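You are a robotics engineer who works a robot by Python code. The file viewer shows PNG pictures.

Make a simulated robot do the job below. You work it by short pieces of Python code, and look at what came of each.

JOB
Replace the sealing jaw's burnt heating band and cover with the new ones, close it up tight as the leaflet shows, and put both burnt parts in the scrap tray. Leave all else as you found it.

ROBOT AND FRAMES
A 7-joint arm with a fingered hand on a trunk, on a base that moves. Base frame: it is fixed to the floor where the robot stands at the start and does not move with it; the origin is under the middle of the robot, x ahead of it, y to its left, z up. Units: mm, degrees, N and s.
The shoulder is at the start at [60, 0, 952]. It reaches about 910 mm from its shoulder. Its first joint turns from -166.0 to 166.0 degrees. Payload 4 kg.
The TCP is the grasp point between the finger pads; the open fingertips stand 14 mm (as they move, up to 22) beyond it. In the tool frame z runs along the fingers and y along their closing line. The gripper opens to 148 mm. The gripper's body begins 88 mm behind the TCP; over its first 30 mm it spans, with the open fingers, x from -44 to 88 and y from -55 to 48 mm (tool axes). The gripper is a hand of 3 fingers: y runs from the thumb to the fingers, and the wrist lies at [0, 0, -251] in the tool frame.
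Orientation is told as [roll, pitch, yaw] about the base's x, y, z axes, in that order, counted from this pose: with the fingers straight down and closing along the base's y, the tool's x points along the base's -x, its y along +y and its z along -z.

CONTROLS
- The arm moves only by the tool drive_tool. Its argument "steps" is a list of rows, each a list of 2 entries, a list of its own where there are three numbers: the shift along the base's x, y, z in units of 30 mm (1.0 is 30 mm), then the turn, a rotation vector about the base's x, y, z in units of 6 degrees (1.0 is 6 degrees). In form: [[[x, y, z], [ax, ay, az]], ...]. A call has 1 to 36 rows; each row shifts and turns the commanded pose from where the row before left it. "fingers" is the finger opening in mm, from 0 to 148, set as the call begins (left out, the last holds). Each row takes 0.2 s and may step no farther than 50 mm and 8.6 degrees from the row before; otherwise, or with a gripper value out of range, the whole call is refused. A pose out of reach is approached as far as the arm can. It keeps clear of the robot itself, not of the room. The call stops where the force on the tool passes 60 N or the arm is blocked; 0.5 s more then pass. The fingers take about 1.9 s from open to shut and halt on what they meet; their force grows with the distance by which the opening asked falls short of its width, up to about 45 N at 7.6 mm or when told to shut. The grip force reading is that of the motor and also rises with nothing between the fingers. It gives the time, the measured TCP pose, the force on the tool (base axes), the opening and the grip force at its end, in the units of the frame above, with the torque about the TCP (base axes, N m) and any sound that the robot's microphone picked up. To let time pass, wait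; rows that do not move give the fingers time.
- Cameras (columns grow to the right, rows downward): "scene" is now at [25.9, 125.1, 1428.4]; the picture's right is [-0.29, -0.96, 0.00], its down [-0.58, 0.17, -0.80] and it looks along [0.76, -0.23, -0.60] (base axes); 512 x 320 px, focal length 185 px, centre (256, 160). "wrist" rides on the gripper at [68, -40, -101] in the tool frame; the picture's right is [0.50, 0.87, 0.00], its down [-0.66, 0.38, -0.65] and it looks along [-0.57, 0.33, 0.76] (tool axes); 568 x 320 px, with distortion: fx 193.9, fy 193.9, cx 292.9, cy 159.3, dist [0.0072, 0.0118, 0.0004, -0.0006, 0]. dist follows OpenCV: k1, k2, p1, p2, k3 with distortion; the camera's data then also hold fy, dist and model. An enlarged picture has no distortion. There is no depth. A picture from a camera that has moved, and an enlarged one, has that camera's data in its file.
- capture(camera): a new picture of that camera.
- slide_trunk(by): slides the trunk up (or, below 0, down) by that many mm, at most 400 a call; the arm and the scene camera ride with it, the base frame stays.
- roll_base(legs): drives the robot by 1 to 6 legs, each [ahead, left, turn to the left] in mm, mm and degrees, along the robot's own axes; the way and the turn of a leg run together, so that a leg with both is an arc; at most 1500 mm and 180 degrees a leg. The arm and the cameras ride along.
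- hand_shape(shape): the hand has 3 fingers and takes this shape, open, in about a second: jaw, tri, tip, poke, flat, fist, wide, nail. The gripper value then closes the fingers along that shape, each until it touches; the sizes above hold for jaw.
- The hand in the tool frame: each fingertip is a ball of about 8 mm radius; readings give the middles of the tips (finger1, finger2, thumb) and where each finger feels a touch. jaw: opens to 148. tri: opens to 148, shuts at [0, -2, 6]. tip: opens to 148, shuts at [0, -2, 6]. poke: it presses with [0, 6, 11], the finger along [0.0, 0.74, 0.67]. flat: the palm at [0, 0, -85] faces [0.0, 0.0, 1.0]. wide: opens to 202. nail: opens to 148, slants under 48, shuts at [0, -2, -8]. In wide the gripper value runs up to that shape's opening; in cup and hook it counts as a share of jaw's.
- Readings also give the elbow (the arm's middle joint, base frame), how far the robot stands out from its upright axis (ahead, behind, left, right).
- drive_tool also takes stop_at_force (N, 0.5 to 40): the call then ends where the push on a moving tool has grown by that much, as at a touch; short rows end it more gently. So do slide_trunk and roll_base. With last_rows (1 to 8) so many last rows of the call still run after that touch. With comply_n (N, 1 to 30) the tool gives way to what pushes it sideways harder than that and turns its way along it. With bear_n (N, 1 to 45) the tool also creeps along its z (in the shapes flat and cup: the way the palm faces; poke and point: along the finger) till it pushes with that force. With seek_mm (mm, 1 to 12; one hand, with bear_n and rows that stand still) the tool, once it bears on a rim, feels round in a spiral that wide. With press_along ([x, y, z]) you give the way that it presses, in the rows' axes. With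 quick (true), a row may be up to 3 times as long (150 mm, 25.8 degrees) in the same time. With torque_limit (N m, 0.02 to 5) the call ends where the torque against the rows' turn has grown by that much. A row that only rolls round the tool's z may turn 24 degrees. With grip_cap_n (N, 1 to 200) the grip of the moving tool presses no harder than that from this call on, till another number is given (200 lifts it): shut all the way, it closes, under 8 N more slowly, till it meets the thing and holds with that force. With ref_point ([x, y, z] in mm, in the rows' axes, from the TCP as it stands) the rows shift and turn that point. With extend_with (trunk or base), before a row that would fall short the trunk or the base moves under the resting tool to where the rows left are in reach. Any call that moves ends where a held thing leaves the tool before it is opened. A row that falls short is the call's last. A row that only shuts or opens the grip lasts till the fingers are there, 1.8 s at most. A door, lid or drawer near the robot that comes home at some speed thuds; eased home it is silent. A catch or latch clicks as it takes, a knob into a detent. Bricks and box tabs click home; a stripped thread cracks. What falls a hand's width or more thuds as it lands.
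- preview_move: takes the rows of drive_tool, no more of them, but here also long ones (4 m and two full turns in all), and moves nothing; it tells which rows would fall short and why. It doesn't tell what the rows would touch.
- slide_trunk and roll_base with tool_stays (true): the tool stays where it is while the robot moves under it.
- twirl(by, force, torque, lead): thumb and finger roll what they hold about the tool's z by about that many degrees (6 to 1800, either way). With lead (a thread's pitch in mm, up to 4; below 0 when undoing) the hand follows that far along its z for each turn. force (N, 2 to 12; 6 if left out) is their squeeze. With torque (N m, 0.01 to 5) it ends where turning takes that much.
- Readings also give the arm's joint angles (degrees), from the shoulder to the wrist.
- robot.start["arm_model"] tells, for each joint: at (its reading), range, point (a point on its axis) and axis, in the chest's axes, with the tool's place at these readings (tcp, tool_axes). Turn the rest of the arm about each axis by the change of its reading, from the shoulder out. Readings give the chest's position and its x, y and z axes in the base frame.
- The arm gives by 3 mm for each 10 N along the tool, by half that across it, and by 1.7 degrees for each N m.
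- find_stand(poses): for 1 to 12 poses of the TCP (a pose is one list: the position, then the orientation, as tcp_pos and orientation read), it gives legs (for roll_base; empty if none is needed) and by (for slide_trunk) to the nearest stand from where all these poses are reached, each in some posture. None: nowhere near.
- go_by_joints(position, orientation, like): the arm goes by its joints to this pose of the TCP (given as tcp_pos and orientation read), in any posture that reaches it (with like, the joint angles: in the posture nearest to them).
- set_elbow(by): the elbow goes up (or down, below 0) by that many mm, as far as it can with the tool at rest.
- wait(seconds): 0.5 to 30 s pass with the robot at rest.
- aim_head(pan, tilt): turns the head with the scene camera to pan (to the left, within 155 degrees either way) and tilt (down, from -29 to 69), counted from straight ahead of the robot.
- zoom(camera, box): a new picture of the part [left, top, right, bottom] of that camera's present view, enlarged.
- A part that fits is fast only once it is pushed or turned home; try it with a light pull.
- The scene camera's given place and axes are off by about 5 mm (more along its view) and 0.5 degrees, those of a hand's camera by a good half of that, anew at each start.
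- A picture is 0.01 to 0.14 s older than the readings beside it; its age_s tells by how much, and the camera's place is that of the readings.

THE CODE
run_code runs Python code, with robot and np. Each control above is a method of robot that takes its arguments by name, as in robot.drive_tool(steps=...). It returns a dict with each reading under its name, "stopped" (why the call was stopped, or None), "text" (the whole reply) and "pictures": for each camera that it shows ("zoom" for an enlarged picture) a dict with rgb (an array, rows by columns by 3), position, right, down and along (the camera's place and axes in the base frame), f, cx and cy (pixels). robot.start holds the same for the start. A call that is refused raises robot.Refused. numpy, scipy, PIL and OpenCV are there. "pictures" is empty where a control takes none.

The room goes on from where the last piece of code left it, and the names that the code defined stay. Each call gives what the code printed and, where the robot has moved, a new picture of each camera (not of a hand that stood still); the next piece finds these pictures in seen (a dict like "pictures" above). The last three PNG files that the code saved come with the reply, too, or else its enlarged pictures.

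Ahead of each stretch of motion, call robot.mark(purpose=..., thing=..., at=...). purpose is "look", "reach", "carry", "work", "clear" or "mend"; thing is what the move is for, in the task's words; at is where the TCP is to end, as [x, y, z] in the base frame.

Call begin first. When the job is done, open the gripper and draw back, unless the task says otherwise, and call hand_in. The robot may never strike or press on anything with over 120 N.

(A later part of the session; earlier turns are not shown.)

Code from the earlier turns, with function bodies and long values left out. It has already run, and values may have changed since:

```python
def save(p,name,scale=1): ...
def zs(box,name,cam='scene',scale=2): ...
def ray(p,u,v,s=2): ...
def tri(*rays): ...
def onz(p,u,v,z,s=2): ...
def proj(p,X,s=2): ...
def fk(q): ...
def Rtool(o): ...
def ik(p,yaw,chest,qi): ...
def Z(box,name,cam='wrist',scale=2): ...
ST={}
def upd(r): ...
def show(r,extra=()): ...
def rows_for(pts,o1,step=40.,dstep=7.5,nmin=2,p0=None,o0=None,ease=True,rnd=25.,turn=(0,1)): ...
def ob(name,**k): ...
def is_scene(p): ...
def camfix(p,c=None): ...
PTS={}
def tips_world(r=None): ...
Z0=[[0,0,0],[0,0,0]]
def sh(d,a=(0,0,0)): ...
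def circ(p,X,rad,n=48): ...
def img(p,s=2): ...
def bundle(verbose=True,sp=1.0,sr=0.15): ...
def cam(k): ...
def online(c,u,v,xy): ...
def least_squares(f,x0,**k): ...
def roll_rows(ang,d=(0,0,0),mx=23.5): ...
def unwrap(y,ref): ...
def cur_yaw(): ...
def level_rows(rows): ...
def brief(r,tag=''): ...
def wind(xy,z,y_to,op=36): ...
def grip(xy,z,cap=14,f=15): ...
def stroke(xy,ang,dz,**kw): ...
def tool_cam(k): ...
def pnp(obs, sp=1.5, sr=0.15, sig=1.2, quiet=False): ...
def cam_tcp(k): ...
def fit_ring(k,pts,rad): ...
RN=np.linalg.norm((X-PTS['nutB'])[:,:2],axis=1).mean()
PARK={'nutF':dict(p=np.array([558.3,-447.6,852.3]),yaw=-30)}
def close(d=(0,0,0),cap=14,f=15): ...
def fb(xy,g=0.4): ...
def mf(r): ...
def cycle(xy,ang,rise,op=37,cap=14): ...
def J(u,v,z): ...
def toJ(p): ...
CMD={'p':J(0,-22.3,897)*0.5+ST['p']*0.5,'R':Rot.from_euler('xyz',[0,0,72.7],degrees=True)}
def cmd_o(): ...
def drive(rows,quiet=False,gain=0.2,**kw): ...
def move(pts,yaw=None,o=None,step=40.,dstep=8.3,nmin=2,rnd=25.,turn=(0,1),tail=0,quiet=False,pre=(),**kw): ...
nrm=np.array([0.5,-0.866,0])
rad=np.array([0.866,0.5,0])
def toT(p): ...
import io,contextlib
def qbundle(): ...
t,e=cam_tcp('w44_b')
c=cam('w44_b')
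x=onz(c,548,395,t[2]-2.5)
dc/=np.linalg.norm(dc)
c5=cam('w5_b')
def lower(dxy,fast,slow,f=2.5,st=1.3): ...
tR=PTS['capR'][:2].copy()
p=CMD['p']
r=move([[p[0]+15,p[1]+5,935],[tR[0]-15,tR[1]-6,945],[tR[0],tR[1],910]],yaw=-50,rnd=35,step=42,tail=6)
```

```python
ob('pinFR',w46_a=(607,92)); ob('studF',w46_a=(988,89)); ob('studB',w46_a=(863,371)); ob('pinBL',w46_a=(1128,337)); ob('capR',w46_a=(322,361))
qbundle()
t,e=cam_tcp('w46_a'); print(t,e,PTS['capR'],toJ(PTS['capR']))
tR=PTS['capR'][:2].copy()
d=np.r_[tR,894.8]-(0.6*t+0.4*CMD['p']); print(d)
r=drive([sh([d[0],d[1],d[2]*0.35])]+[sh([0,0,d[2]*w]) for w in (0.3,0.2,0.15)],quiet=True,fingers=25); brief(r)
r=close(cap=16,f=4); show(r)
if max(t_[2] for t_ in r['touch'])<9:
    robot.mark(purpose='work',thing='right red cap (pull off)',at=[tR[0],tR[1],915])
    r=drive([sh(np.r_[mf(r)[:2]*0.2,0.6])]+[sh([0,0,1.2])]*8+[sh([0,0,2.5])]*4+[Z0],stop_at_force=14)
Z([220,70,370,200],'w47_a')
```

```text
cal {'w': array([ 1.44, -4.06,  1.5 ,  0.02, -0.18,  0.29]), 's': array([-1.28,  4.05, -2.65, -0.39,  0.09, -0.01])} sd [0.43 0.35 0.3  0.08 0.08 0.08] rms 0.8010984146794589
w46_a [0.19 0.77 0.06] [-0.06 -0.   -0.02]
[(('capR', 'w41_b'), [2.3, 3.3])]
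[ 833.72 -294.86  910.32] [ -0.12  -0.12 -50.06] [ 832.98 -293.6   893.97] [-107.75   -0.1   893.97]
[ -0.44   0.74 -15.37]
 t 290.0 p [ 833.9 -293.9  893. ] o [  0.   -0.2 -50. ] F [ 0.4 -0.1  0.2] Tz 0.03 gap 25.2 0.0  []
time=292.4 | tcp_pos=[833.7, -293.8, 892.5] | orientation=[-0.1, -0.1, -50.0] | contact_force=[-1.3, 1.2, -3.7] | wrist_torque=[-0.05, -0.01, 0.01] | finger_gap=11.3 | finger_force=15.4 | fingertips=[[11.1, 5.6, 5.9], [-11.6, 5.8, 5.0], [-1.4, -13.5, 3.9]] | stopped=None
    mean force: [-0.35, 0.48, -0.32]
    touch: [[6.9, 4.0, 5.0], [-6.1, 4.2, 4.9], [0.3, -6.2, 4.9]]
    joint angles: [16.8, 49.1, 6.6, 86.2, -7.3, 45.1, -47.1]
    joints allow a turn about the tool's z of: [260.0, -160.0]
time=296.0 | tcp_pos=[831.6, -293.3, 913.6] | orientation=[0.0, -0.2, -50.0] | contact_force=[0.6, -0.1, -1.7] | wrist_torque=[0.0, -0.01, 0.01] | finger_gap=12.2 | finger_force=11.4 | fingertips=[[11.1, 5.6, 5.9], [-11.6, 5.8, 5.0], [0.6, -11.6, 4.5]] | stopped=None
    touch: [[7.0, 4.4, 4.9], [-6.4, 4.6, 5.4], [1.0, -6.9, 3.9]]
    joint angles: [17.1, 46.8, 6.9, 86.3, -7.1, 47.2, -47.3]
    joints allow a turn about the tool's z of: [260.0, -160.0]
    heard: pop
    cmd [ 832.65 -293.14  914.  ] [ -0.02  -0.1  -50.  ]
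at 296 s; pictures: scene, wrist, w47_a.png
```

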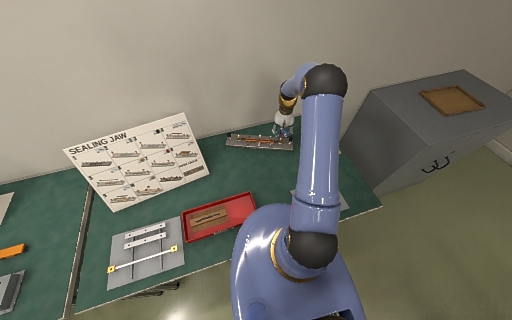

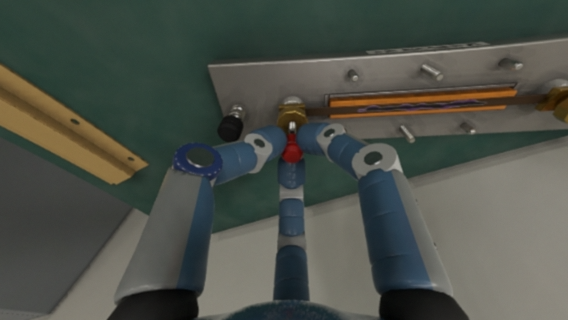

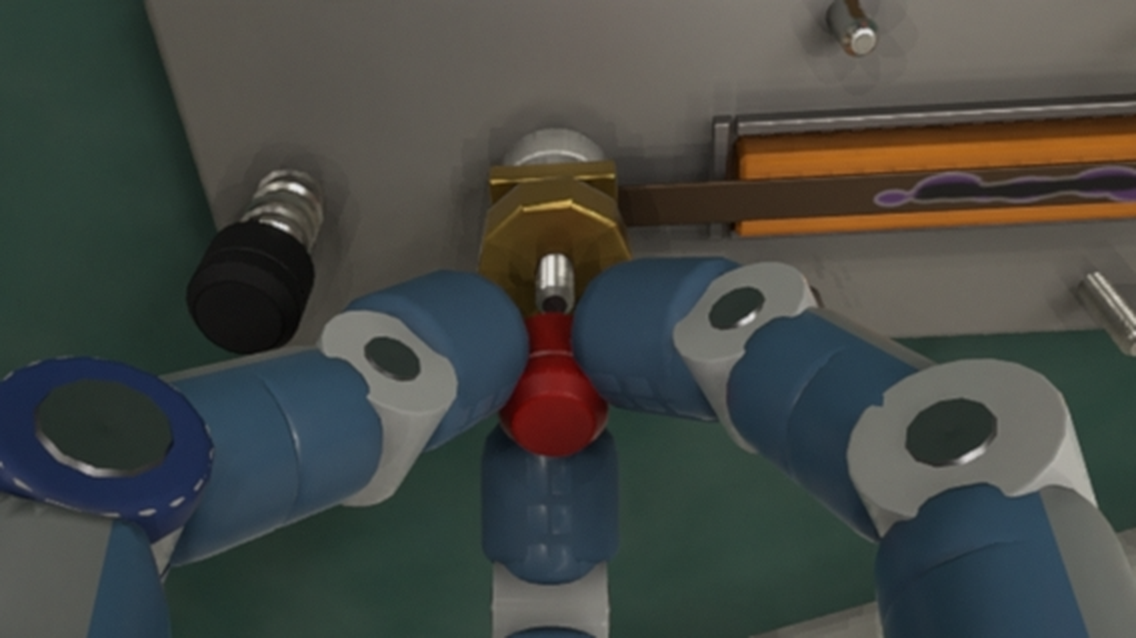

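```python
pnp([('w47_a',(861,41),'pinFR')],quiet=True)
t,e=cam_tcp('w47_a'); c=cam('w47_a'); R=Rtool(e)
for dz in (-1,0,1): print(dz,R.T@(onz(c,552,425,t[2]-dz)-t))
print('stud top',online(c,555,305,PTS['capR']),'nut top',online(c,555,268,PTS['capR']))
pg=PTS['peg2']
robot.mark(purpose='carry',thing='right red cap',at=[pg[0],pg[1],851])
p=CMD['p']
r=move([[p[0]-5,p[1]-2,938],[pg[0]+15,pg[1]+6,912],[pg[0],pg[1],870]],yaw=-10,rnd=35,step=42,tail=8)
Z([250,110,340,180],'w48_b'); Z([150,0,470,180],'w48_c')
```

```text
-1 [-0.01 -0.07 -1.  ]
0 [-0.75  0.34  0.  ]
1 [-1.49  0.75  1.  ]
stud top [ 832.94 -293.71  886.68] nut top [ 832.93 -293.74  875.57]
time=299.1 | tcp_pos=[554.1, -395.9, 870.3] | orientation=[0.0, 0.0, -10.2] | contact_force=[-0.4, -0.6, -0.4] | wrist_torque=[-0.01, 0.01, 0.0] | finger_gap=11.5 | finger_force=11.0 | fingertips=[[11.6, 6.0, 5.1], [-11.6, 5.8, 5.0], [0.6, -11.6, 4.5]] | stopped=None
    touch: [[6.0, 4.3, 4.6], [-5.9, 4.2, 4.4], [0.8, -7.1, 4.7]]
    joint angles: [52.3, 31.3, 11.4, 133.9, -21.3, 16.4, -101.7]
    joints allow a turn about the tool's z of: [360.0, -110.0]
    cmd [ 554.17 -396.86  870.04] [  0.     0.   -10.03]
at 299 s; pictures: scene, wrist, w48_b.png, w48_c.png
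```

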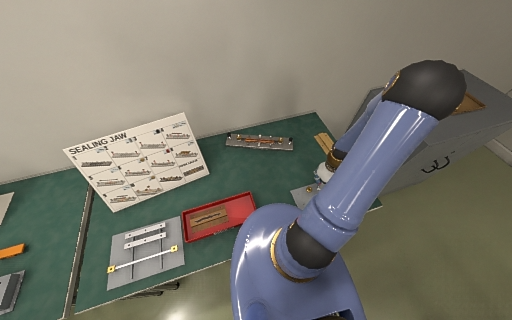

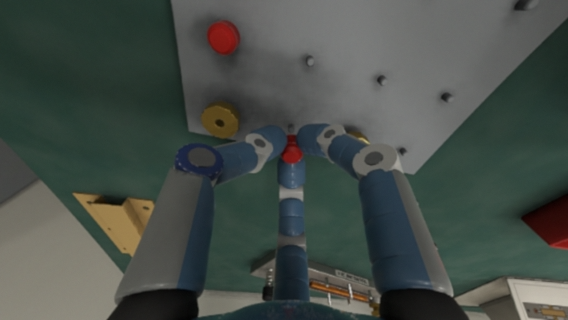

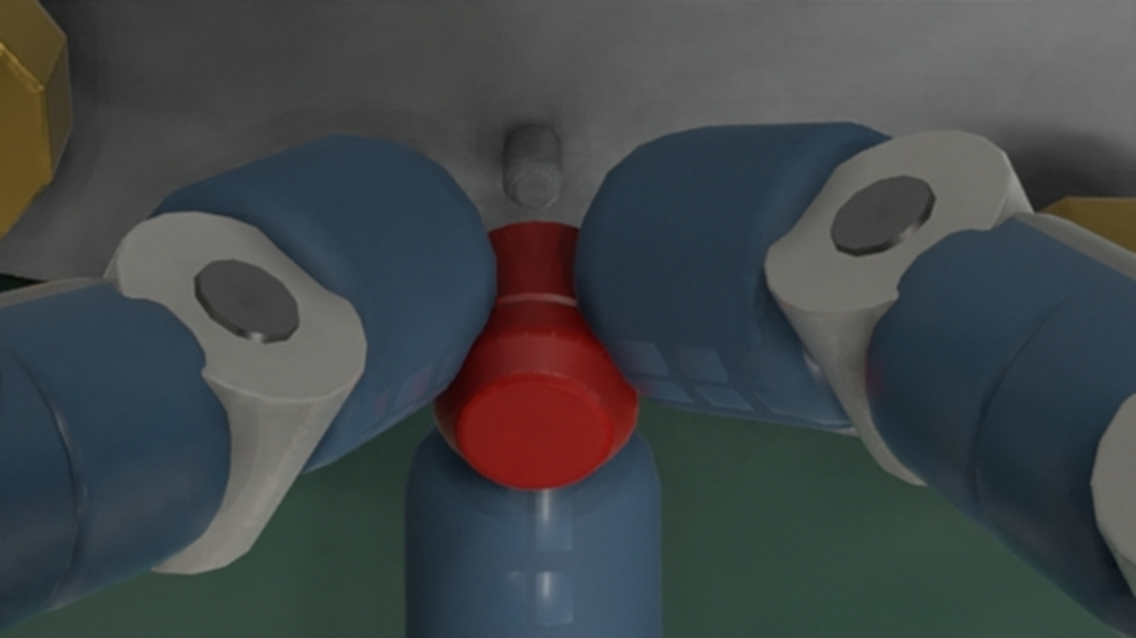

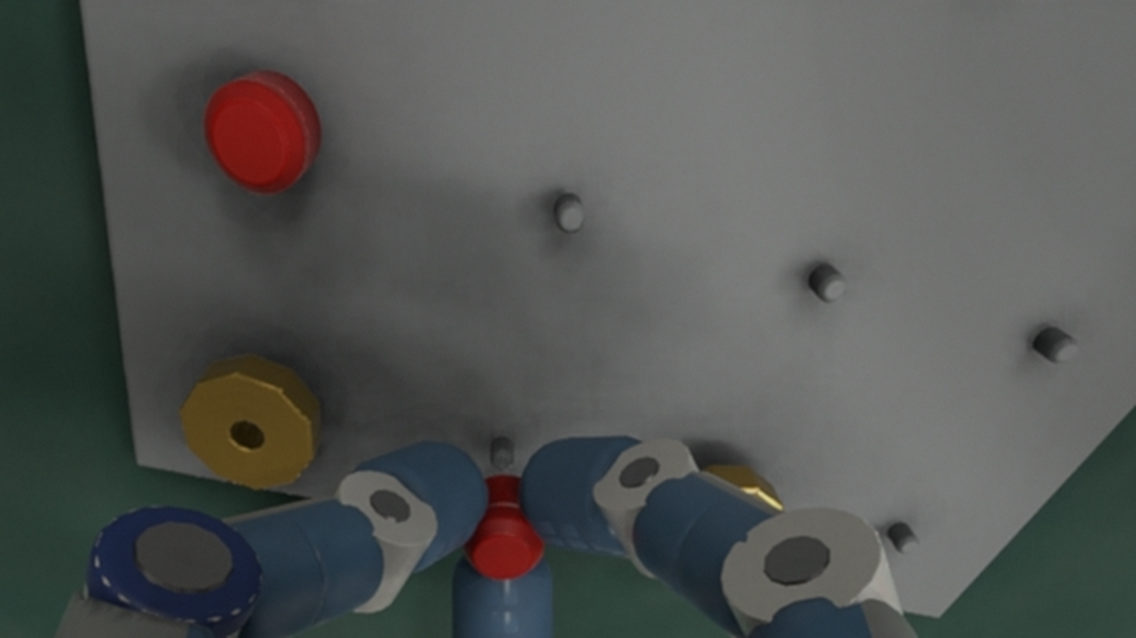

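```python
pnp([('w48_c',(570,217),'peg6'),('w48_c',(833,289),'peg5'),('w48_c',(1065,351),'peg4'),('w48_c',(909,545),'peg0'),('w48_b',(533,186),'peg2')])
t,e=cam_tcp('w48_b'); c=cam('w48_b'); x=onz(c,535,432,t[2]+0.4); nd=(PTS['peg2']-x)[:2]; print(t,CMD['p'],nd)
print('capL parked',onz(c if False else cam('w48_c'),250,142,851.5),'nutF parked',onz(cam('w48_c'),247,435,850.5))
r=lower(nd+0.3*(t-CMD['p'])[:2],9,12)
```

```text
pose fix [ 0.26 -0.44 -0.57] [-0.03 -0.02 -0.02] res [ 0.91  0.2  -0.38 -0.08 -0.   -0.69 -0.17  0.53 -0.24  0.03]
[ 554.13 -396.43  870.6 ] [ 554.17 -396.86  870.04] [-1.12 -0.67]
capL parked [ 508.22 -451.95  851.5 ] nutF parked [ 558.89 -447.6   850.5 ]
time=301.8 | tcp_pos=[553.3, -397.8, 853.6] | orientation=[0.0, 0.0, -10.3] | contact_force=[1.8, 0.6, -0.6] | wrist_torque=[-0.02, -0.03, -0.02] | finger_gap=12.1 | finger_force=13.3 | fingertips=[[11.6, 6.0, 5.1], [-10.4, 5.6, 5.4], [0.2, -11.8, 4.4]] | stopped=stopped in row 11: the force on the tool changed by as much as was asked; the commanded pose now lies on the row's line, as far along as the tool got
    touch: [[7.0, 3.9, 4.3], [-6.7, 4.9, 4.8], [1.1, -7.2, 3.5]]
    joint angles: [50.4, 34.6, 9.0, 133.5, -22.7, 13.3, -100.5]
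    joints allow a turn about the tool's z of: [360.0, -110.0]
    stopped in row 11: the force on the tool changed by as much as was asked; the commanded pose now lies on the row's line, as far along as the tool got
    cmd [ 553.3 -397.8  853.6] [  0.     0.   -10.03]
at 302 s; pictures: scene, wrist
```

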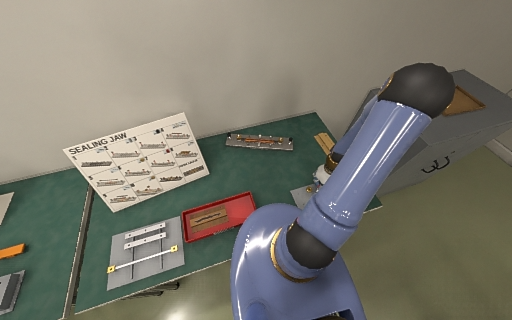

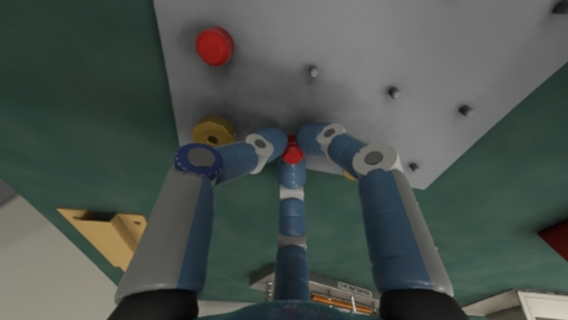

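```python
r=drive([sh([0.7,0.25,-0.3])]+[sh([0,0,-0.9])]*4+[Z0,Z0],stop_at_force=3)
Z([150,0,470,180],'w49_c')
```

```text
time=303.5 | tcp_pos=[555.2, -396.2, 850.8] | orientation=[0.0, 0.1, -10.2] | contact_force=[-0.4, 0.5, 0.4] | wrist_torque=[0.0, -0.01, -0.01] | finger_gap=11.9 | finger_force=12.6 | fingertips=[[11.6, 6.0, 5.1], [-10.4, 5.6, 5.4], [0.5, -12.1, 5.2]] | stopped=stopped in row 6: the force on the tool changed by as much as was asked; the commanded pose now lies on the row's line, as far along as the tool got
    touch: [[7.7, 4.0, 5.4], [-5.6, 4.4, 5.1], [0.7, -7.3, 4.7]]
    joint angles: [50.0, 35.0, 8.7, 133.4, -22.8, 13.0, -100.3]
    joints allow a turn about the tool's z of: [360.0, -120.0]
    stopped in row 6: the force on the tool changed by as much as was asked; the commanded pose now lies on the row's line, as far along as the tool got
    cmd [ 555.2 -396.2  850.8] [  0.     0.   -10.03]
at 303 s; pictures: scene, wrist, w49_c.png
```

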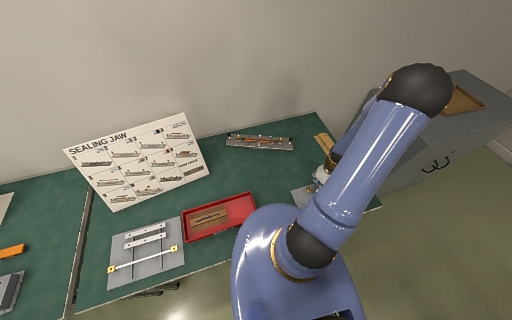

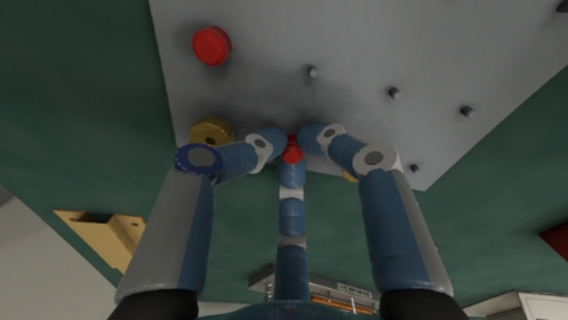

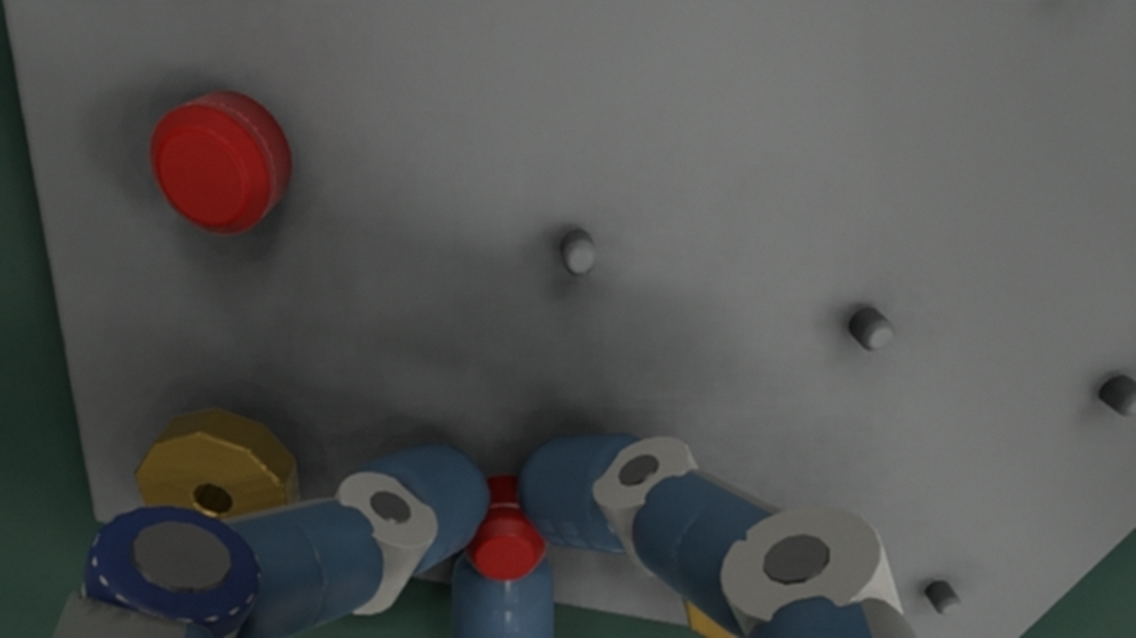

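```python
print('blkR',toJ(tri(ray(cam('w47_a'),243,318),ray(cam('w2_c'),366,620),ray(cam('w1_c'),391,582),ray(cam('w5_c'),262,568),ray(cam('w41_b'),38,398))[0]))
print('blkL',toJ(tri(ray(cam('w43_a'),864,228),ray(cam('s_jaw'),132,228),ray(cam('w0_jaw'),886,553))[0]))
c=cam('w43_a'); print('dia',np.linalg.norm(onz(c,794,195,884)-onz(c,927,205,884)))
def joints_of(k,pts):
    t,e=cam_tcp(k); c=cam(k); R=Rtool(e); out=[]
    for (u,v),off in pts:
        o,d=ray(c,u,v); o=R.T@(o-t); d=R.T@d; x=o+d*(off-o@nrm)/(d@nrm); out.append((round(x@rad,1),round(x[2],1)))
    return out
print('open 38',joints_of('w2_a',[((1038,288),8.5)]))
print('open 38',joints_of('w12_a',[((731,386),8.5),((913,494),10.5)]))
print('nut grip',joints_of('w10_a',[((744,313),8.5),((954,433),10.5)]))
print('cap grip',joints_of('w47_a',[((737,307),8.5),((951,431),10.5)]))
print('nail 34',joints_of('w21_a',[((921,251),8.5)]))
```

```text
blkR [-157.65   -0.06  885.91]
blkL [157.81   0.15 884.5 ]
dia 20.047602206782994
open 38 [(np.float64(42.3), np.float64(-7.8))]
open 38 [(np.float64(42.6), np.float64(-7.8)), (np.float64(53.7), np.float64(-41.2))]
nut grip [(np.float64(34.6), np.float64(-6.9)), (np.float64(48.1), np.float64(-39.7))]
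cap grip [(np.float64(29.2), np.float64(-6.5)), (np.float64(43.9), np.float64(-38.8))]
nail 34 [(np.float64(45.3), np.float64(-14.1))]
at 303 s; pictures: none, as the robot has not moved
```

```python
PARK['capR']=dict(p=np.array([554.5,-396.8,850.8]),yaw=-10)
robot.mark(purpose='clear',thing='right red cap',at=[554,-397,900])
r=drive([Z0,Z0,sh([0,0,4]),sh([0,0,10]),sh([0,0,16]),sh([0,0,14])],fingers=26,quiet=True); brief(r)
robot.mark(purpose='reach',thing='right terminal nut',at=[tR[0],tR[1],877])
upd(robot.hand_shape(shape='jaw'))
r=move([[CMD['p'][0]+40,CMD['p'][1]+12,930],[tR[0]-15,tR[1]-6,940],[tR[0],tR[1],912]],yaw=-107,rnd=35,step=42,tail=6,fingers=36)
Z([200,60,440,200],'w50_a')
```

```text
t 305.9 p [ 551.8 -397.9  895.2] o [ -0.1   0.  -10.2] F [-0.8  0.3 -0.3] Tz 0.01 gap 25.5 0.0  []
time=310.9 | tcp_pos=[832.8, -293.7, 911.9] | orientation=[0.2, 0.0, -107.0] | contact_force=[-0.2, 0.5, 0.0] | wrist_torque=[0.0, -0.04, 0.0] | finger_gap=35.8 | finger_force=0.0 | fingertips=[[21.8, 13.1, 5.9], [-21.9, 13.2, 6.3], [-0.1, -25.8, 6.8]] | stopped=None
    joint angles: [8.9, 46.9, -5.0, 86.5, 4.9, 46.6, 1.4]
    joints allow a turn about the tool's z of: [200.0, -210.0]
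    cmd [ 832.95 -293.62  911.99] [   0.03    0.   -107.  ]
at 311 s; pictures: scene, wrist, w50_a.png
```

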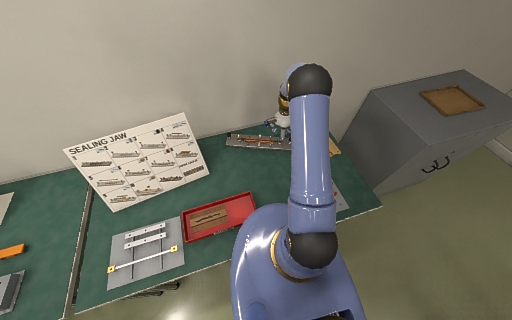

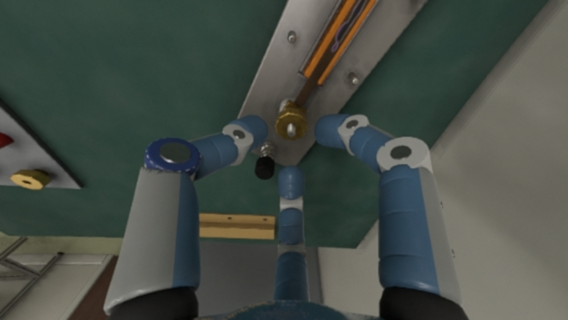

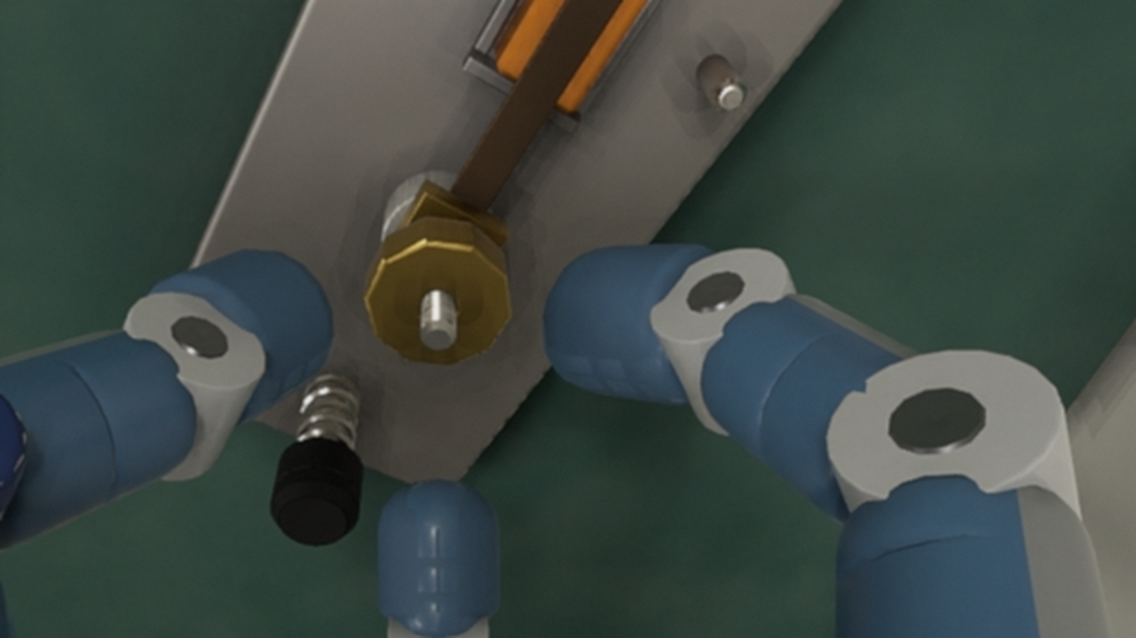

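```python
ob('studR',w50_a=(438,336),w47_a=(555,305)); ob('pinBR',w50_a=(731,97))
pnp([('w50_a',(731,97),'pinBR'),('w50_a',(438,336),np.r_[tR,886.7])])
t,e=cam_tcp('w50_a'); print(t,e,CMD['p'])
x,er=fit_ring('w50_a',[(365,298),(380,259),(422,239),(472,243),(506,269),(511,307),(492,346),(449,364),(404,358)],RN); print(x,er)
d=np.r_[tR,877.0]-(0.5*t+0.5*CMD['p'])
r=move(CMD['p']+d,yaw=-111.5,step=9,tail=3,fingers=34,stop_at_force=3)
Z([200,100,380,280],'w51_a')
```

```text
pose fix [0.37 0.32 1.91] [-0.   -0.    0.05] res [ 0.13 -0.54 -0.08  0.64]
[ 833.37 -293.21  912.46] [   0.2    -0.1  -106.86] [ 832.95 -293.62  911.99]
[ 833.   -293.6   876.36] [-0.13  0.19 -0.24 -0.01  0.36 -0.31  0.06 -0.07  0.12]
time=313.3 | tcp_pos=[833.2, -292.0, 875.8] | orientation=[0.1, -0.1, -111.2] | contact_force=[0.3, -0.5, 0.0] | wrist_torque=[0.03, -0.02, -0.01] | finger_gap=33.8 | finger_force=0.0 | fingertips=[[21.7, 11.9, 4.8], [-20.7, 12.5, 6.0], [-0.7, -25.5, 5.5]] | stopped=None
    joint angles: [8.5, 51.0, -5.7, 86.1, 6.3, 43.1, 4.8]
    joints allow a turn about the tool's z of: [200.0, -220.0]
    cmd [ 832.84 -293.54  876.62] [   0.02   -0.01 -111.45]
at 313 s; pictures: scene, wrist, w51_a.png
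```

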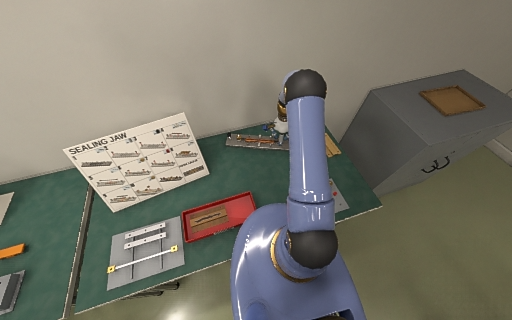

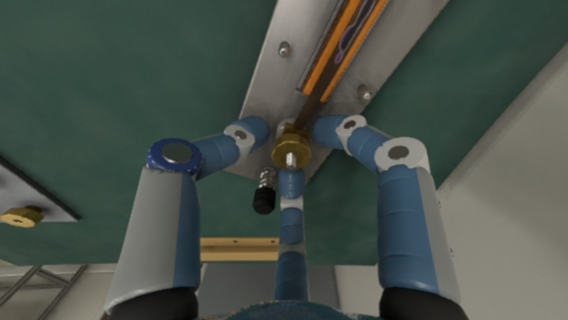

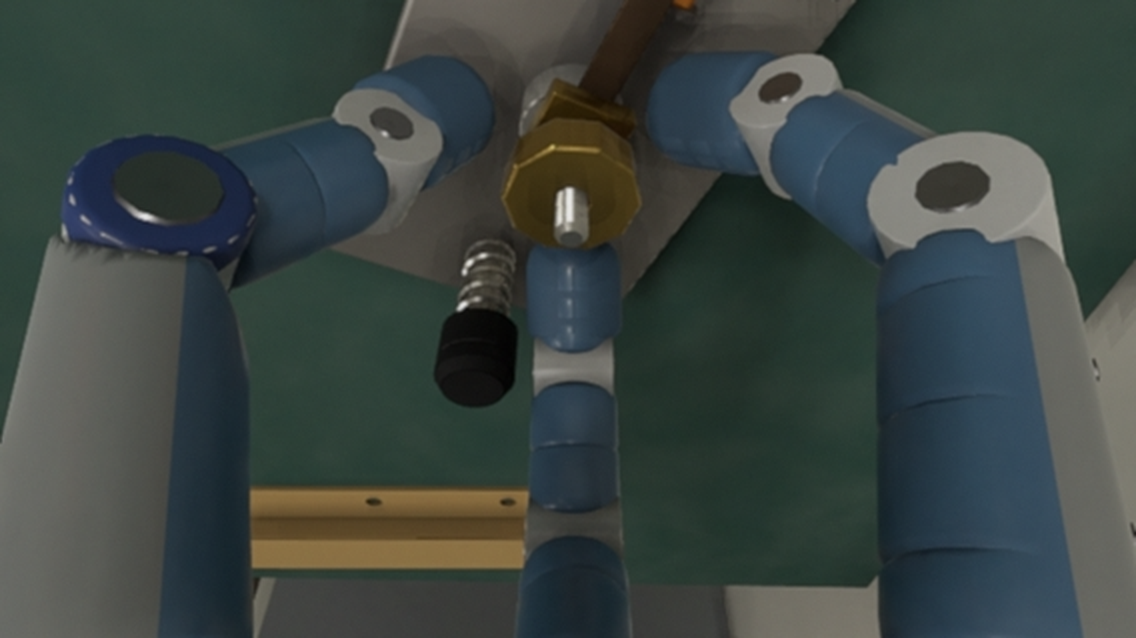

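```python
def rolls(ang,d=(0,0,0)):
    w=np.array([0.2,0.3,0.3,0.2]); return [sh(np.array(d,float)*x,[0,0,ang*x]) for x in w]
def short_stroke(ang,rise,cap=14,back=True,op=34,first=False,**kw):
    # wind back (open), close, turn
    if back: drive([Z0]+rolls(-ang),fingers=op,quiet=True,gain=0.1)
    r=drive([Z0,Z0]+([Z0] if first else []),fingers=15,grip_cap_n=cap,quiet=True,gain=0.1)
    F=mf(r); g=r['finger_gap']
    r=drive(rolls(ang,np.r_[np.clip(F[:2]*0.1,-0.4,0.4),rise]),quiet=True,gain=0.1,**kw)
    print(f"t {r['time']} p {np.array(r['tcp_pos'])} yaw {r['orientation'][2]} Fg {F} F {np.array(r['contact_force'])} Tz {r['wrist_torque'][2]} gap {g} {r['finger_gap']} ff {r['finger_force']}",r['stopped'] or '',[l for l in r['text'].split('\n') if 'heard' in l] or '')
    return r
robot.mark(purpose='work',thing='right terminal nut (undo)',at=[tR[0],tR[1],880])
short_stroke(70,0.2,back=False,first=True)
for i in range(9): short_stroke(70,0.2)
Z([235,85,345,185],'w52_a'); Z([190,30,470,200],'w52_b')
```

```text
t 316.9 p [ 831.5 -292.7  875.3] yaw -41.5 Fg [0.12 0.88 0.07] F [-1.1  0.4 -2.4] Tz -0.03 gap 21.9 21.9 ff 14.0  
t 322.6 p [ 832.1 -294.1  877.4] yaw -41.3 Fg [ 0.21 -0.01  0.12] F [ 2.2 -2.4 -0.1] Tz -0.06 gap 22.0 22.1 ff 14.3  
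t 327.3 p [ 832.7 -292.6  876.9] yaw -41.2 Fg [ 0.15 -0.05  0.29] F [-0.9  2.2  0.2] Tz -0.04 gap 22.9 22.7 ff 14.1  
t 332.1 p [ 832.  -294.5  877.1] yaw -41.4 Fg [-0.9  -0.14  0.25] F [ 0.9 -3.7 -0.2] Tz -0.06 gap 20.9 20.8 ff 13.9  
t 337.4 p [ 831.9 -293.   876.8] yaw -41.5 Fg [0.89 0.32 0.05] F [-1.9  1.4 -0.4] Tz -0.02 gap 22.5 22.5 ff 13.5  
t 343.2 p [ 833.6 -292.9  877.6] yaw -41.7 Fg [-0.38 -0.73  0.03] F [ 1.2 -3.6 -0.6] Tz -0.06 gap 23.6 23.3 ff 14.3  
t 348.6 p [ 832.3 -292.8  877.5] yaw -41.5 Fg [-0.04  0.21 -0.16] F [-1.4  0.4  0.3] Tz -0.04 gap 22.6 21.8 ff 10.1  
t 353.4 p [ 832.4 -294.7  878.4] yaw -41.4 Fg [-0.32 -0.4   0.3 ] F [-0.4 -1.7  0.7] Tz 0.01 gap 21.0 21.1 ff 11.0  
t 358.3 p [ 830.3 -294.4  877.2] yaw -41.3 Fg [-0.33  0.09  0.2 ] F [-1.9 -0.8  0.4] Tz 0.0 gap 21.5 21.5 ff 9.7  
t 363.0 p [ 832.2 -293.3  878.3] yaw -41.5 Fg [-0.2  -0.54  0.2 ] F [-0.5 -0.5  0.2] Tz -0.03 gap 22.1 22.7 ff 9.8
at 363 s; pictures: scene, wrist, w52_a.png, w52_b.png
```

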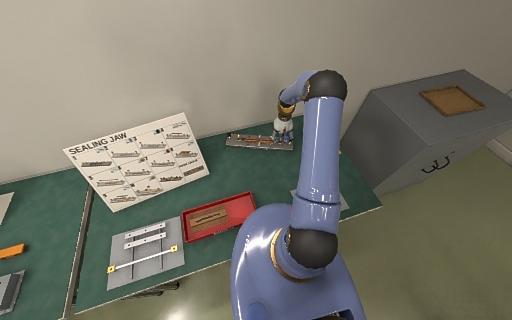

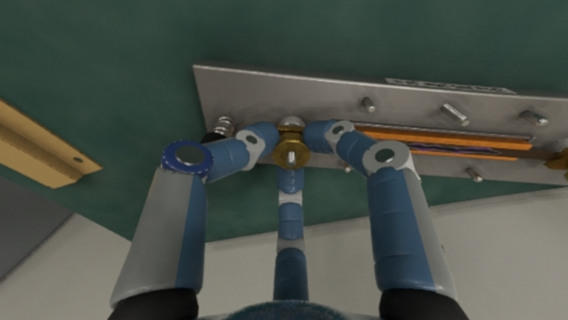

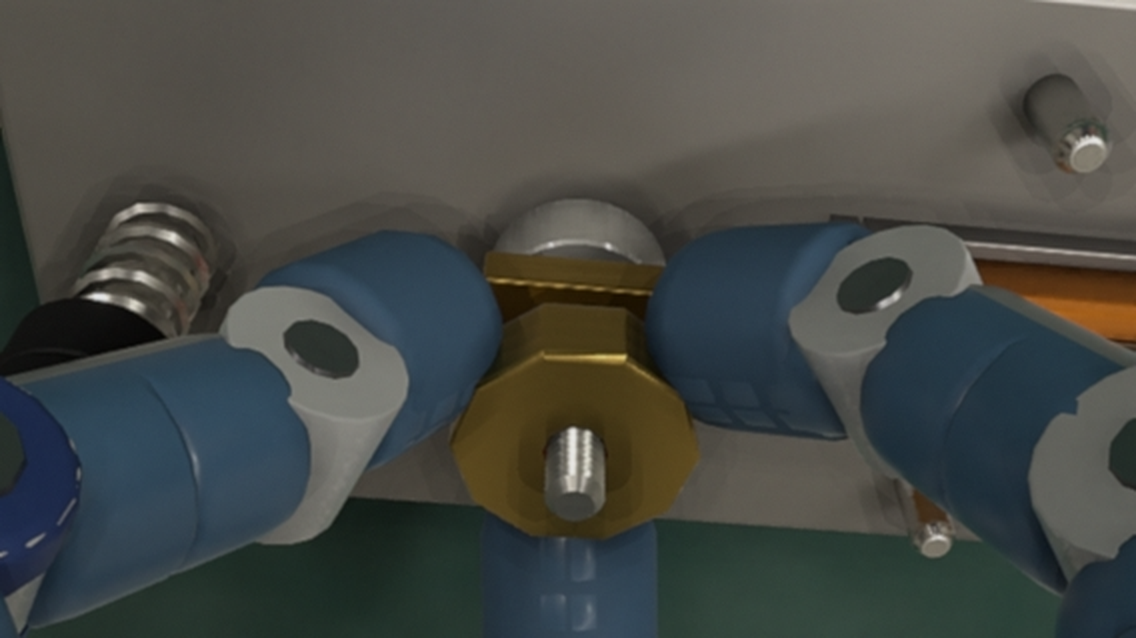

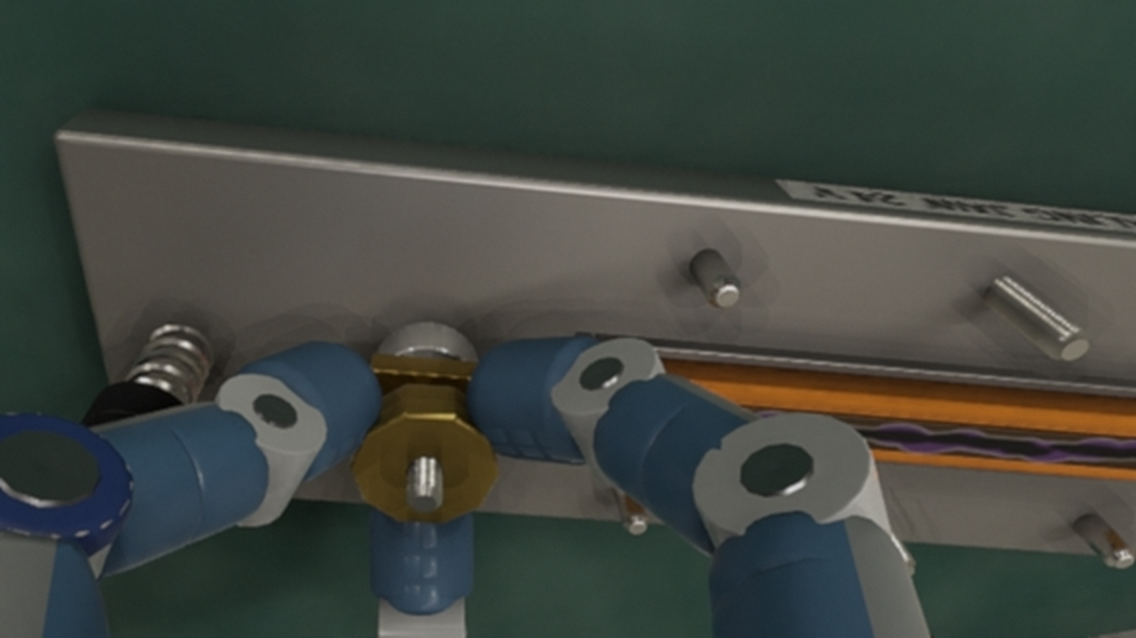

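```python
ob('studR',w52_a=(576,503)); ob('pinFR',w52_a=(1087,152)); ob('pinBR',w52_a=(935,543)); ob('baseFR',w52_b=(56,133)); ob('studF',w52_b=(1074,349)); ob('pinBL',w52_b=(1122,559))
qbundle(); print(PTS['studR'],toJ(PTS['studR']))
x,er=fit_ring('w52_a',[(452,444),(472,388),(542,354),(628,355),(698,458),(671,508),(611,539),(534,537),(472,502)],RN); print(x,er,cam_tcp('w52_a'))
c=cam('w52_a'); s_=PTS['studR']; dc=c['position']-s_; dc[2]=0; dc/=np.linalg.norm(dc)
print('stud foot',online(c,575,427,s_+dc*3),'was',online(cam('w50_a'),437,290,s_+(lambda v:v/np.linalg.norm(v))((cam('w50_a')['position']-s_)*[1,1,0])*3))
print('lug top',toJ(onz(c,486,279,859)),toJ(onz(c,486,279,860)),'lug bot',toJ(online(c,487,253,onz(c,486,279,859.5))))
```

```text
cal {'w': array([ 1.48, -4.07,  1.49,  0.  , -0.18,  0.28]), 's': array([-1.26,  4.04, -2.59, -0.4 ,  0.09, -0.02])} sd [0.4  0.32 0.28 0.07 0.08 0.08] rms 0.7958476186648495
w52_a [ 0.35 -0.62  0.24] [-0.03 -0.13  0.11]
[(('capR', 'w41_b'), [2.4, 3.2])]
[ 833.35 -293.5   886.03] [-107.55    0.22  886.03]
[ 833.84 -293.85  877.54] [-0.27  0.11 -0.22  0.34 -0.19 -0.06  0.08  0.04  0.15] (array([ 833.22, -293.26,  878.17]), array([ -0.21,  -0.06, -41.4 ]))
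stud foot [ 830.36 -293.12  877.85] was [ 832.38 -290.64  876.11]
lug top [-118.5    -7.47  859.  ] [-118.46   -8.1   860.  ] lug bot [-118.71   -7.8   854.09]
at 363 s; pictures: none, as the robot has not moved
```

```python
for i in range(11): short_stroke(70,0.22)
F=mf(ST['r'])
r=drive([sh(np.r_[F[:2]*0.15,1])]+[sh([0,0,1])]*4+[Z0,Z0],stop_at_force=5)
Z([235,85,345,185],'w53_a')
```

```text
t 367.8 p [ 832.5 -292.6  878.7] yaw -41.5 Fg [ 0.67 -0.14  0.13] F [-0.9  0.7  1. ] Tz -0.02 gap 23.0 23.2 ff 14.2  
t 372.7 p [ 832.7 -294.4  877.7] yaw -41.7 Fg [-0.57  0.31 -0.03] F [ 0.1 -1.7 -0.1] Tz 0.01 gap 20.2 20.5 ff 12.0  
t 377.8 p [ 832.2 -293.2  879.9] yaw -41.5 Fg [ 0.04  0.16 -0.2 ] F [-1.  -0.3  0.4] Tz 0.02 gap 21.0 21.7 ff 13.7  
t 382.6 p [ 832.2 -293.4  879.6] yaw -41.4 Fg [-0.16 -0.13  0.33] F [ 1.4 -3.   1.2] Tz -0.03 gap 23.3 22.9 ff 14.2  
t 387.2 p [ 831.6 -292.7  880.5] yaw -41.5 Fg [-0.08 -0.23  0.14] F [-3.6  0.1 -1. ] Tz -0.01 gap 21.9 21.9 ff 13.6  
t 392.7 p [ 832.9 -293.8  879.6] yaw -41.7 Fg [-0.14 -0.38  0.16] F [ 0.9 -2.2 -0.6] Tz -0.02 gap 23.8 23.9 ff 14.3  
t 398.6 p [ 832.3 -291.5  879.2] yaw -41.6 Fg [0.81 0.29 0.3 ] F [-0.6 -0.4 -2. ] Tz -0.05 gap 21.5 21.9 ff 10.4  
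t 403.3 p [ 832.5 -293.9  879.7] yaw -41.6 Fg [-0.2  -0.05  0.07] F [ 1.7 -3.6  0.7] Tz -0.04 gap 22.1 21.4 ff 13.0  
t 408.1 p [ 832.5 -292.4  879.3] yaw -41.5 Fg [ 0.37  0.26 -0.19] F [-0.3 -0.2 -0.3] Tz -0.03 gap 22.6 22.7 ff 9.4  
t 412.9 p [ 831.6 -293.5  880.3] yaw -41.4 Fg [-0.44  0.05 -0.01] F [ 1.7 -2.6 -0.6] Tz -0.03 gap 22.0 22.1 ff 14.2  
t 417.5 p [ 830.9 -293.6  881.7] yaw -41.6 Fg [-0.32  0.38  0.3 ] F [-3.5  0.3 -0.2] Tz -0.04 gap 20.9 20.1 ff 13.6  
time=418.8 | tcp_pos=[830.7, -293.7, 881.9] | orientation=[-0.2, -0.2, -41.6] | contact_force=[-0.2, 0.3, -0.3] | wrist_torque=[-0.02, 0.02, -0.05] | finger_gap=20.1 | finger_force=14.5 | fingertips=[[14.8, 7.7, 4.6], [-16.8, 8.8, 4.7], [-0.3, -15.8, 5.2]] | stopped=stopped in row 4: the force on the tool changed by as much as was asked; the commanded pose now lies on the row's line, as far along as the tool got
    touch: [[9.8, 6.3, 4.4], [-11.5, 6.2, 5.2], [-1.1, -10.8, 5.0]]
    joint angles: [19.9, 50.6, 11.4, 86.6, -13.0, 44.0, -51.5]
    joints allow a turn about the tool's z of: [270.0, -150.0]
    stopped in row 4: the force on the tool changed by as much as was asked; the commanded pose now lies on the row's line, as far along as the tool got
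    cmd [ 830.7 -293.7  881.9] [ -0.08   0.07 -41.66]
at 419 s; pictures: scene, wrist, w53_a.png
```

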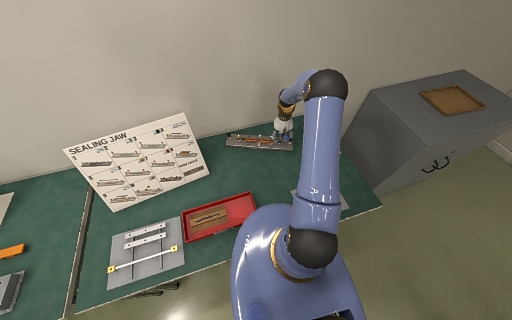

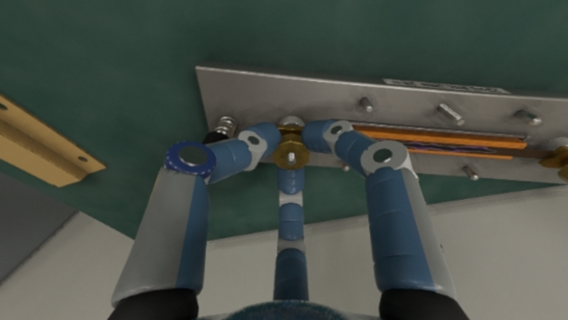

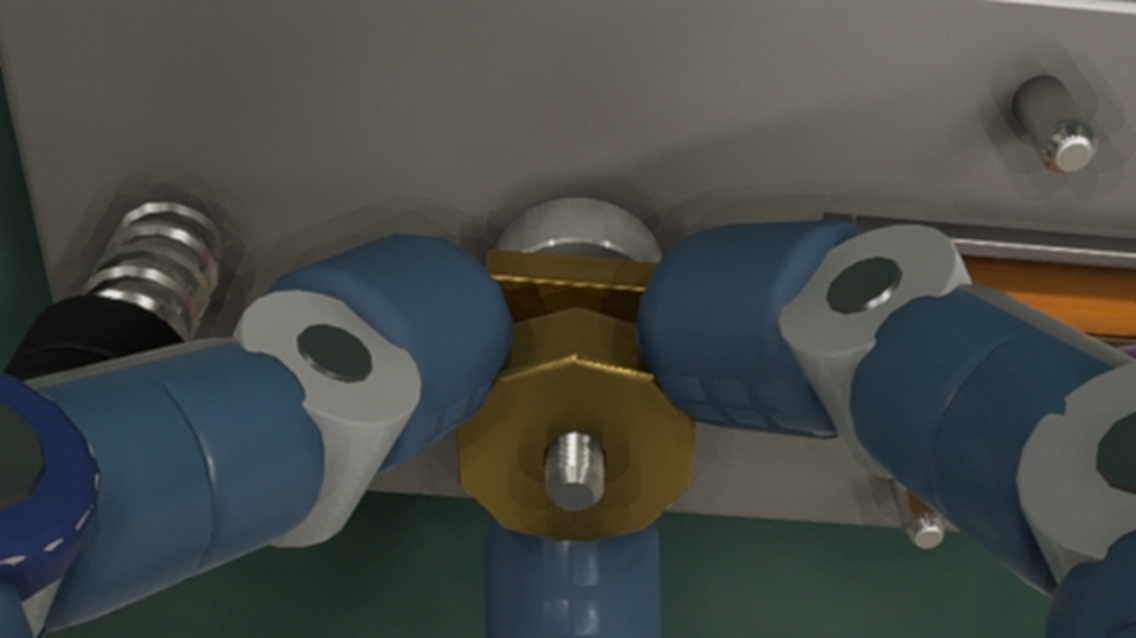

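```python
def tug(n=5,f=5):
    F=mf(ST['r'])
    return drive([sh(np.r_[F[:2]*0.15,1])]+[sh([0,0,1])]*(n-1)+[Z0,Z0],stop_at_force=f)
for i in range(2): short_stroke(70,0.2)
r=tug()
Z([235,85,345,185],'w54_a')
```

```text
t 423.6 p [ 832.3 -294.4  882.8] yaw -41.2 Fg [-0.33 -0.64  0.16] F [ 0.5 -1.1 -0.4] Tz 0.0 gap 22.0 22.7 ff 9.5  
t 428.0 p [ 832.1 -292.7  882.3] yaw -41.3 Fg [0.39 0.26 0.38] F [-0.1 -0.1 -0.4] Tz 0.03 gap 23.8 23.5 ff 13.8  
time=429.6 | tcp_pos=[832.5, -292.9, 887.5] | orientation=[0.1, 0.2, -41.6] | contact_force=[-0.6, 0.1, 0.4] | wrist_torque=[-0.03, -0.03, 0.02] | finger_gap=23.3 | finger_force=13.9 | fingertips=[[14.6, 9.4, 5.4], [-16.3, 9.1, 5.0], [-0.3, -15.8, 4.6]] | stopped=None
    mean force: [-0.58, -0.02, -0.6]
    touch: [[9.6, 8.3, 5.0], [-12.5, 6.1, 5.2], [-1.2, -10.7, 5.5]]
    joint angles: [20.4, 50.2, 11.8, 86.3, -12.6, 44.9, -51.9]
    joints allow a turn about the tool's z of: [270.0, -150.0]
    cmd [ 831.67 -293.29  887.17] [  0.03   0.12 -41.63]
at 430 s; pictures: scene, wrist, w54_a.png
```

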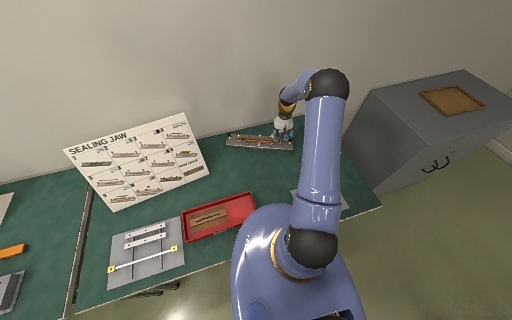

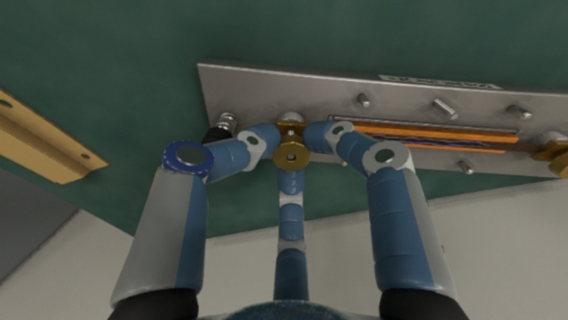

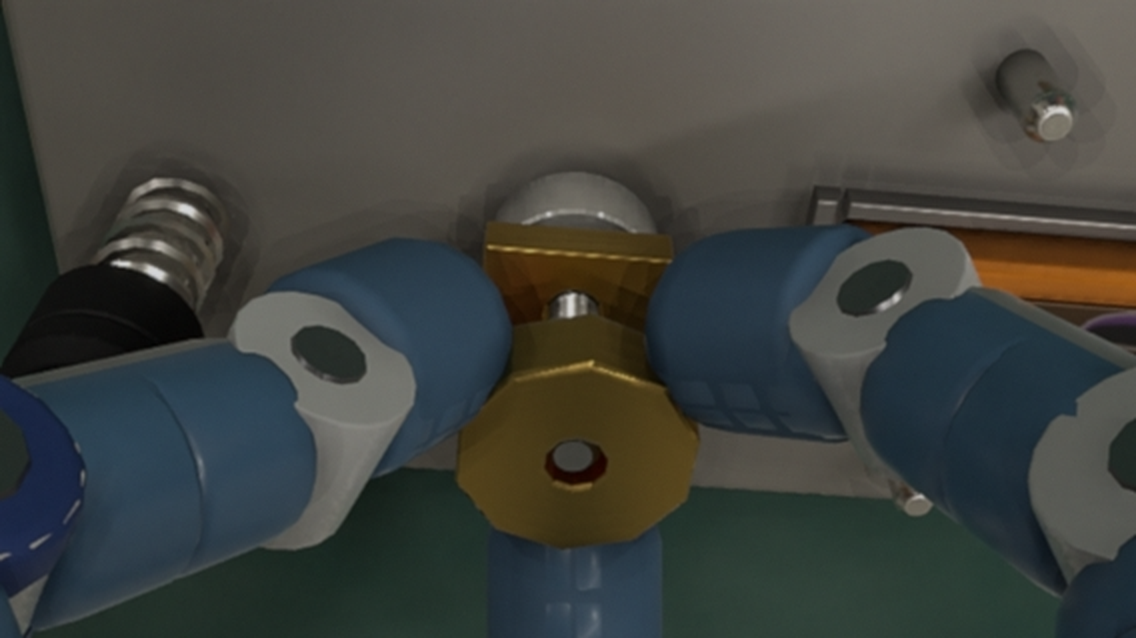

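```python
pg=PTS['peg11']
robot.mark(purpose='carry',thing='right terminal nut',at=[pg[0],pg[1],851])
r=drive([sh([0,0,2.5])]*3+[sh([0,0,3.5])]*3,stop_at_force=5,quiet=True); brief(r)
if not r['stopped']:
    p=CMD['p']
    r=move([[p[0]-3,p[1]-1,940],[620,-420,925],[pg[0]+12,pg[1]+2,910],[pg[0],pg[1],870]],yaw=-10,rnd=30,step=42,tail=8)
Z([250,110,340,180],'w55_b'); Z([190,0,510,200],'w55_c')
```

```text
t 432.0 p [ 831.4 -294.4  903.3] o [  0.1   0.2 -41.6] F [0.2 0.9 0.2] Tz -0.02 gap 23.0 14.0  []
time=435.9 | tcp_pos=[460.4, -456.1, 868.8] | orientation=[-0.2, -0.2, -9.8] | contact_force=[0.0, 0.3, -1.2] | wrist_torque=[-0.02, 0.03, -0.02] | finger_gap=22.9 | finger_force=13.8 | fingertips=[[14.0, 7.9, 4.8], [-16.3, 8.8, 4.8], [0.9, -17.1, 5.2]] | stopped=None
    touch: [[9.2, 6.9, 4.3], [-11.7, 6.8, 5.2], [-0.5, -11.8, 5.1]]
    joint angles: [73.4, 30.9, 12.2, 136.4, -25.9, 14.4, -117.7]
    joints allow a turn about the tool's z of: [360.0, -100.0]
    cmd [ 459.73 -456.31  869.82] [-0.03 -0.03 -9.97]
at 436 s; pictures: scene, wrist, w55_b.png, w55_c.png
```

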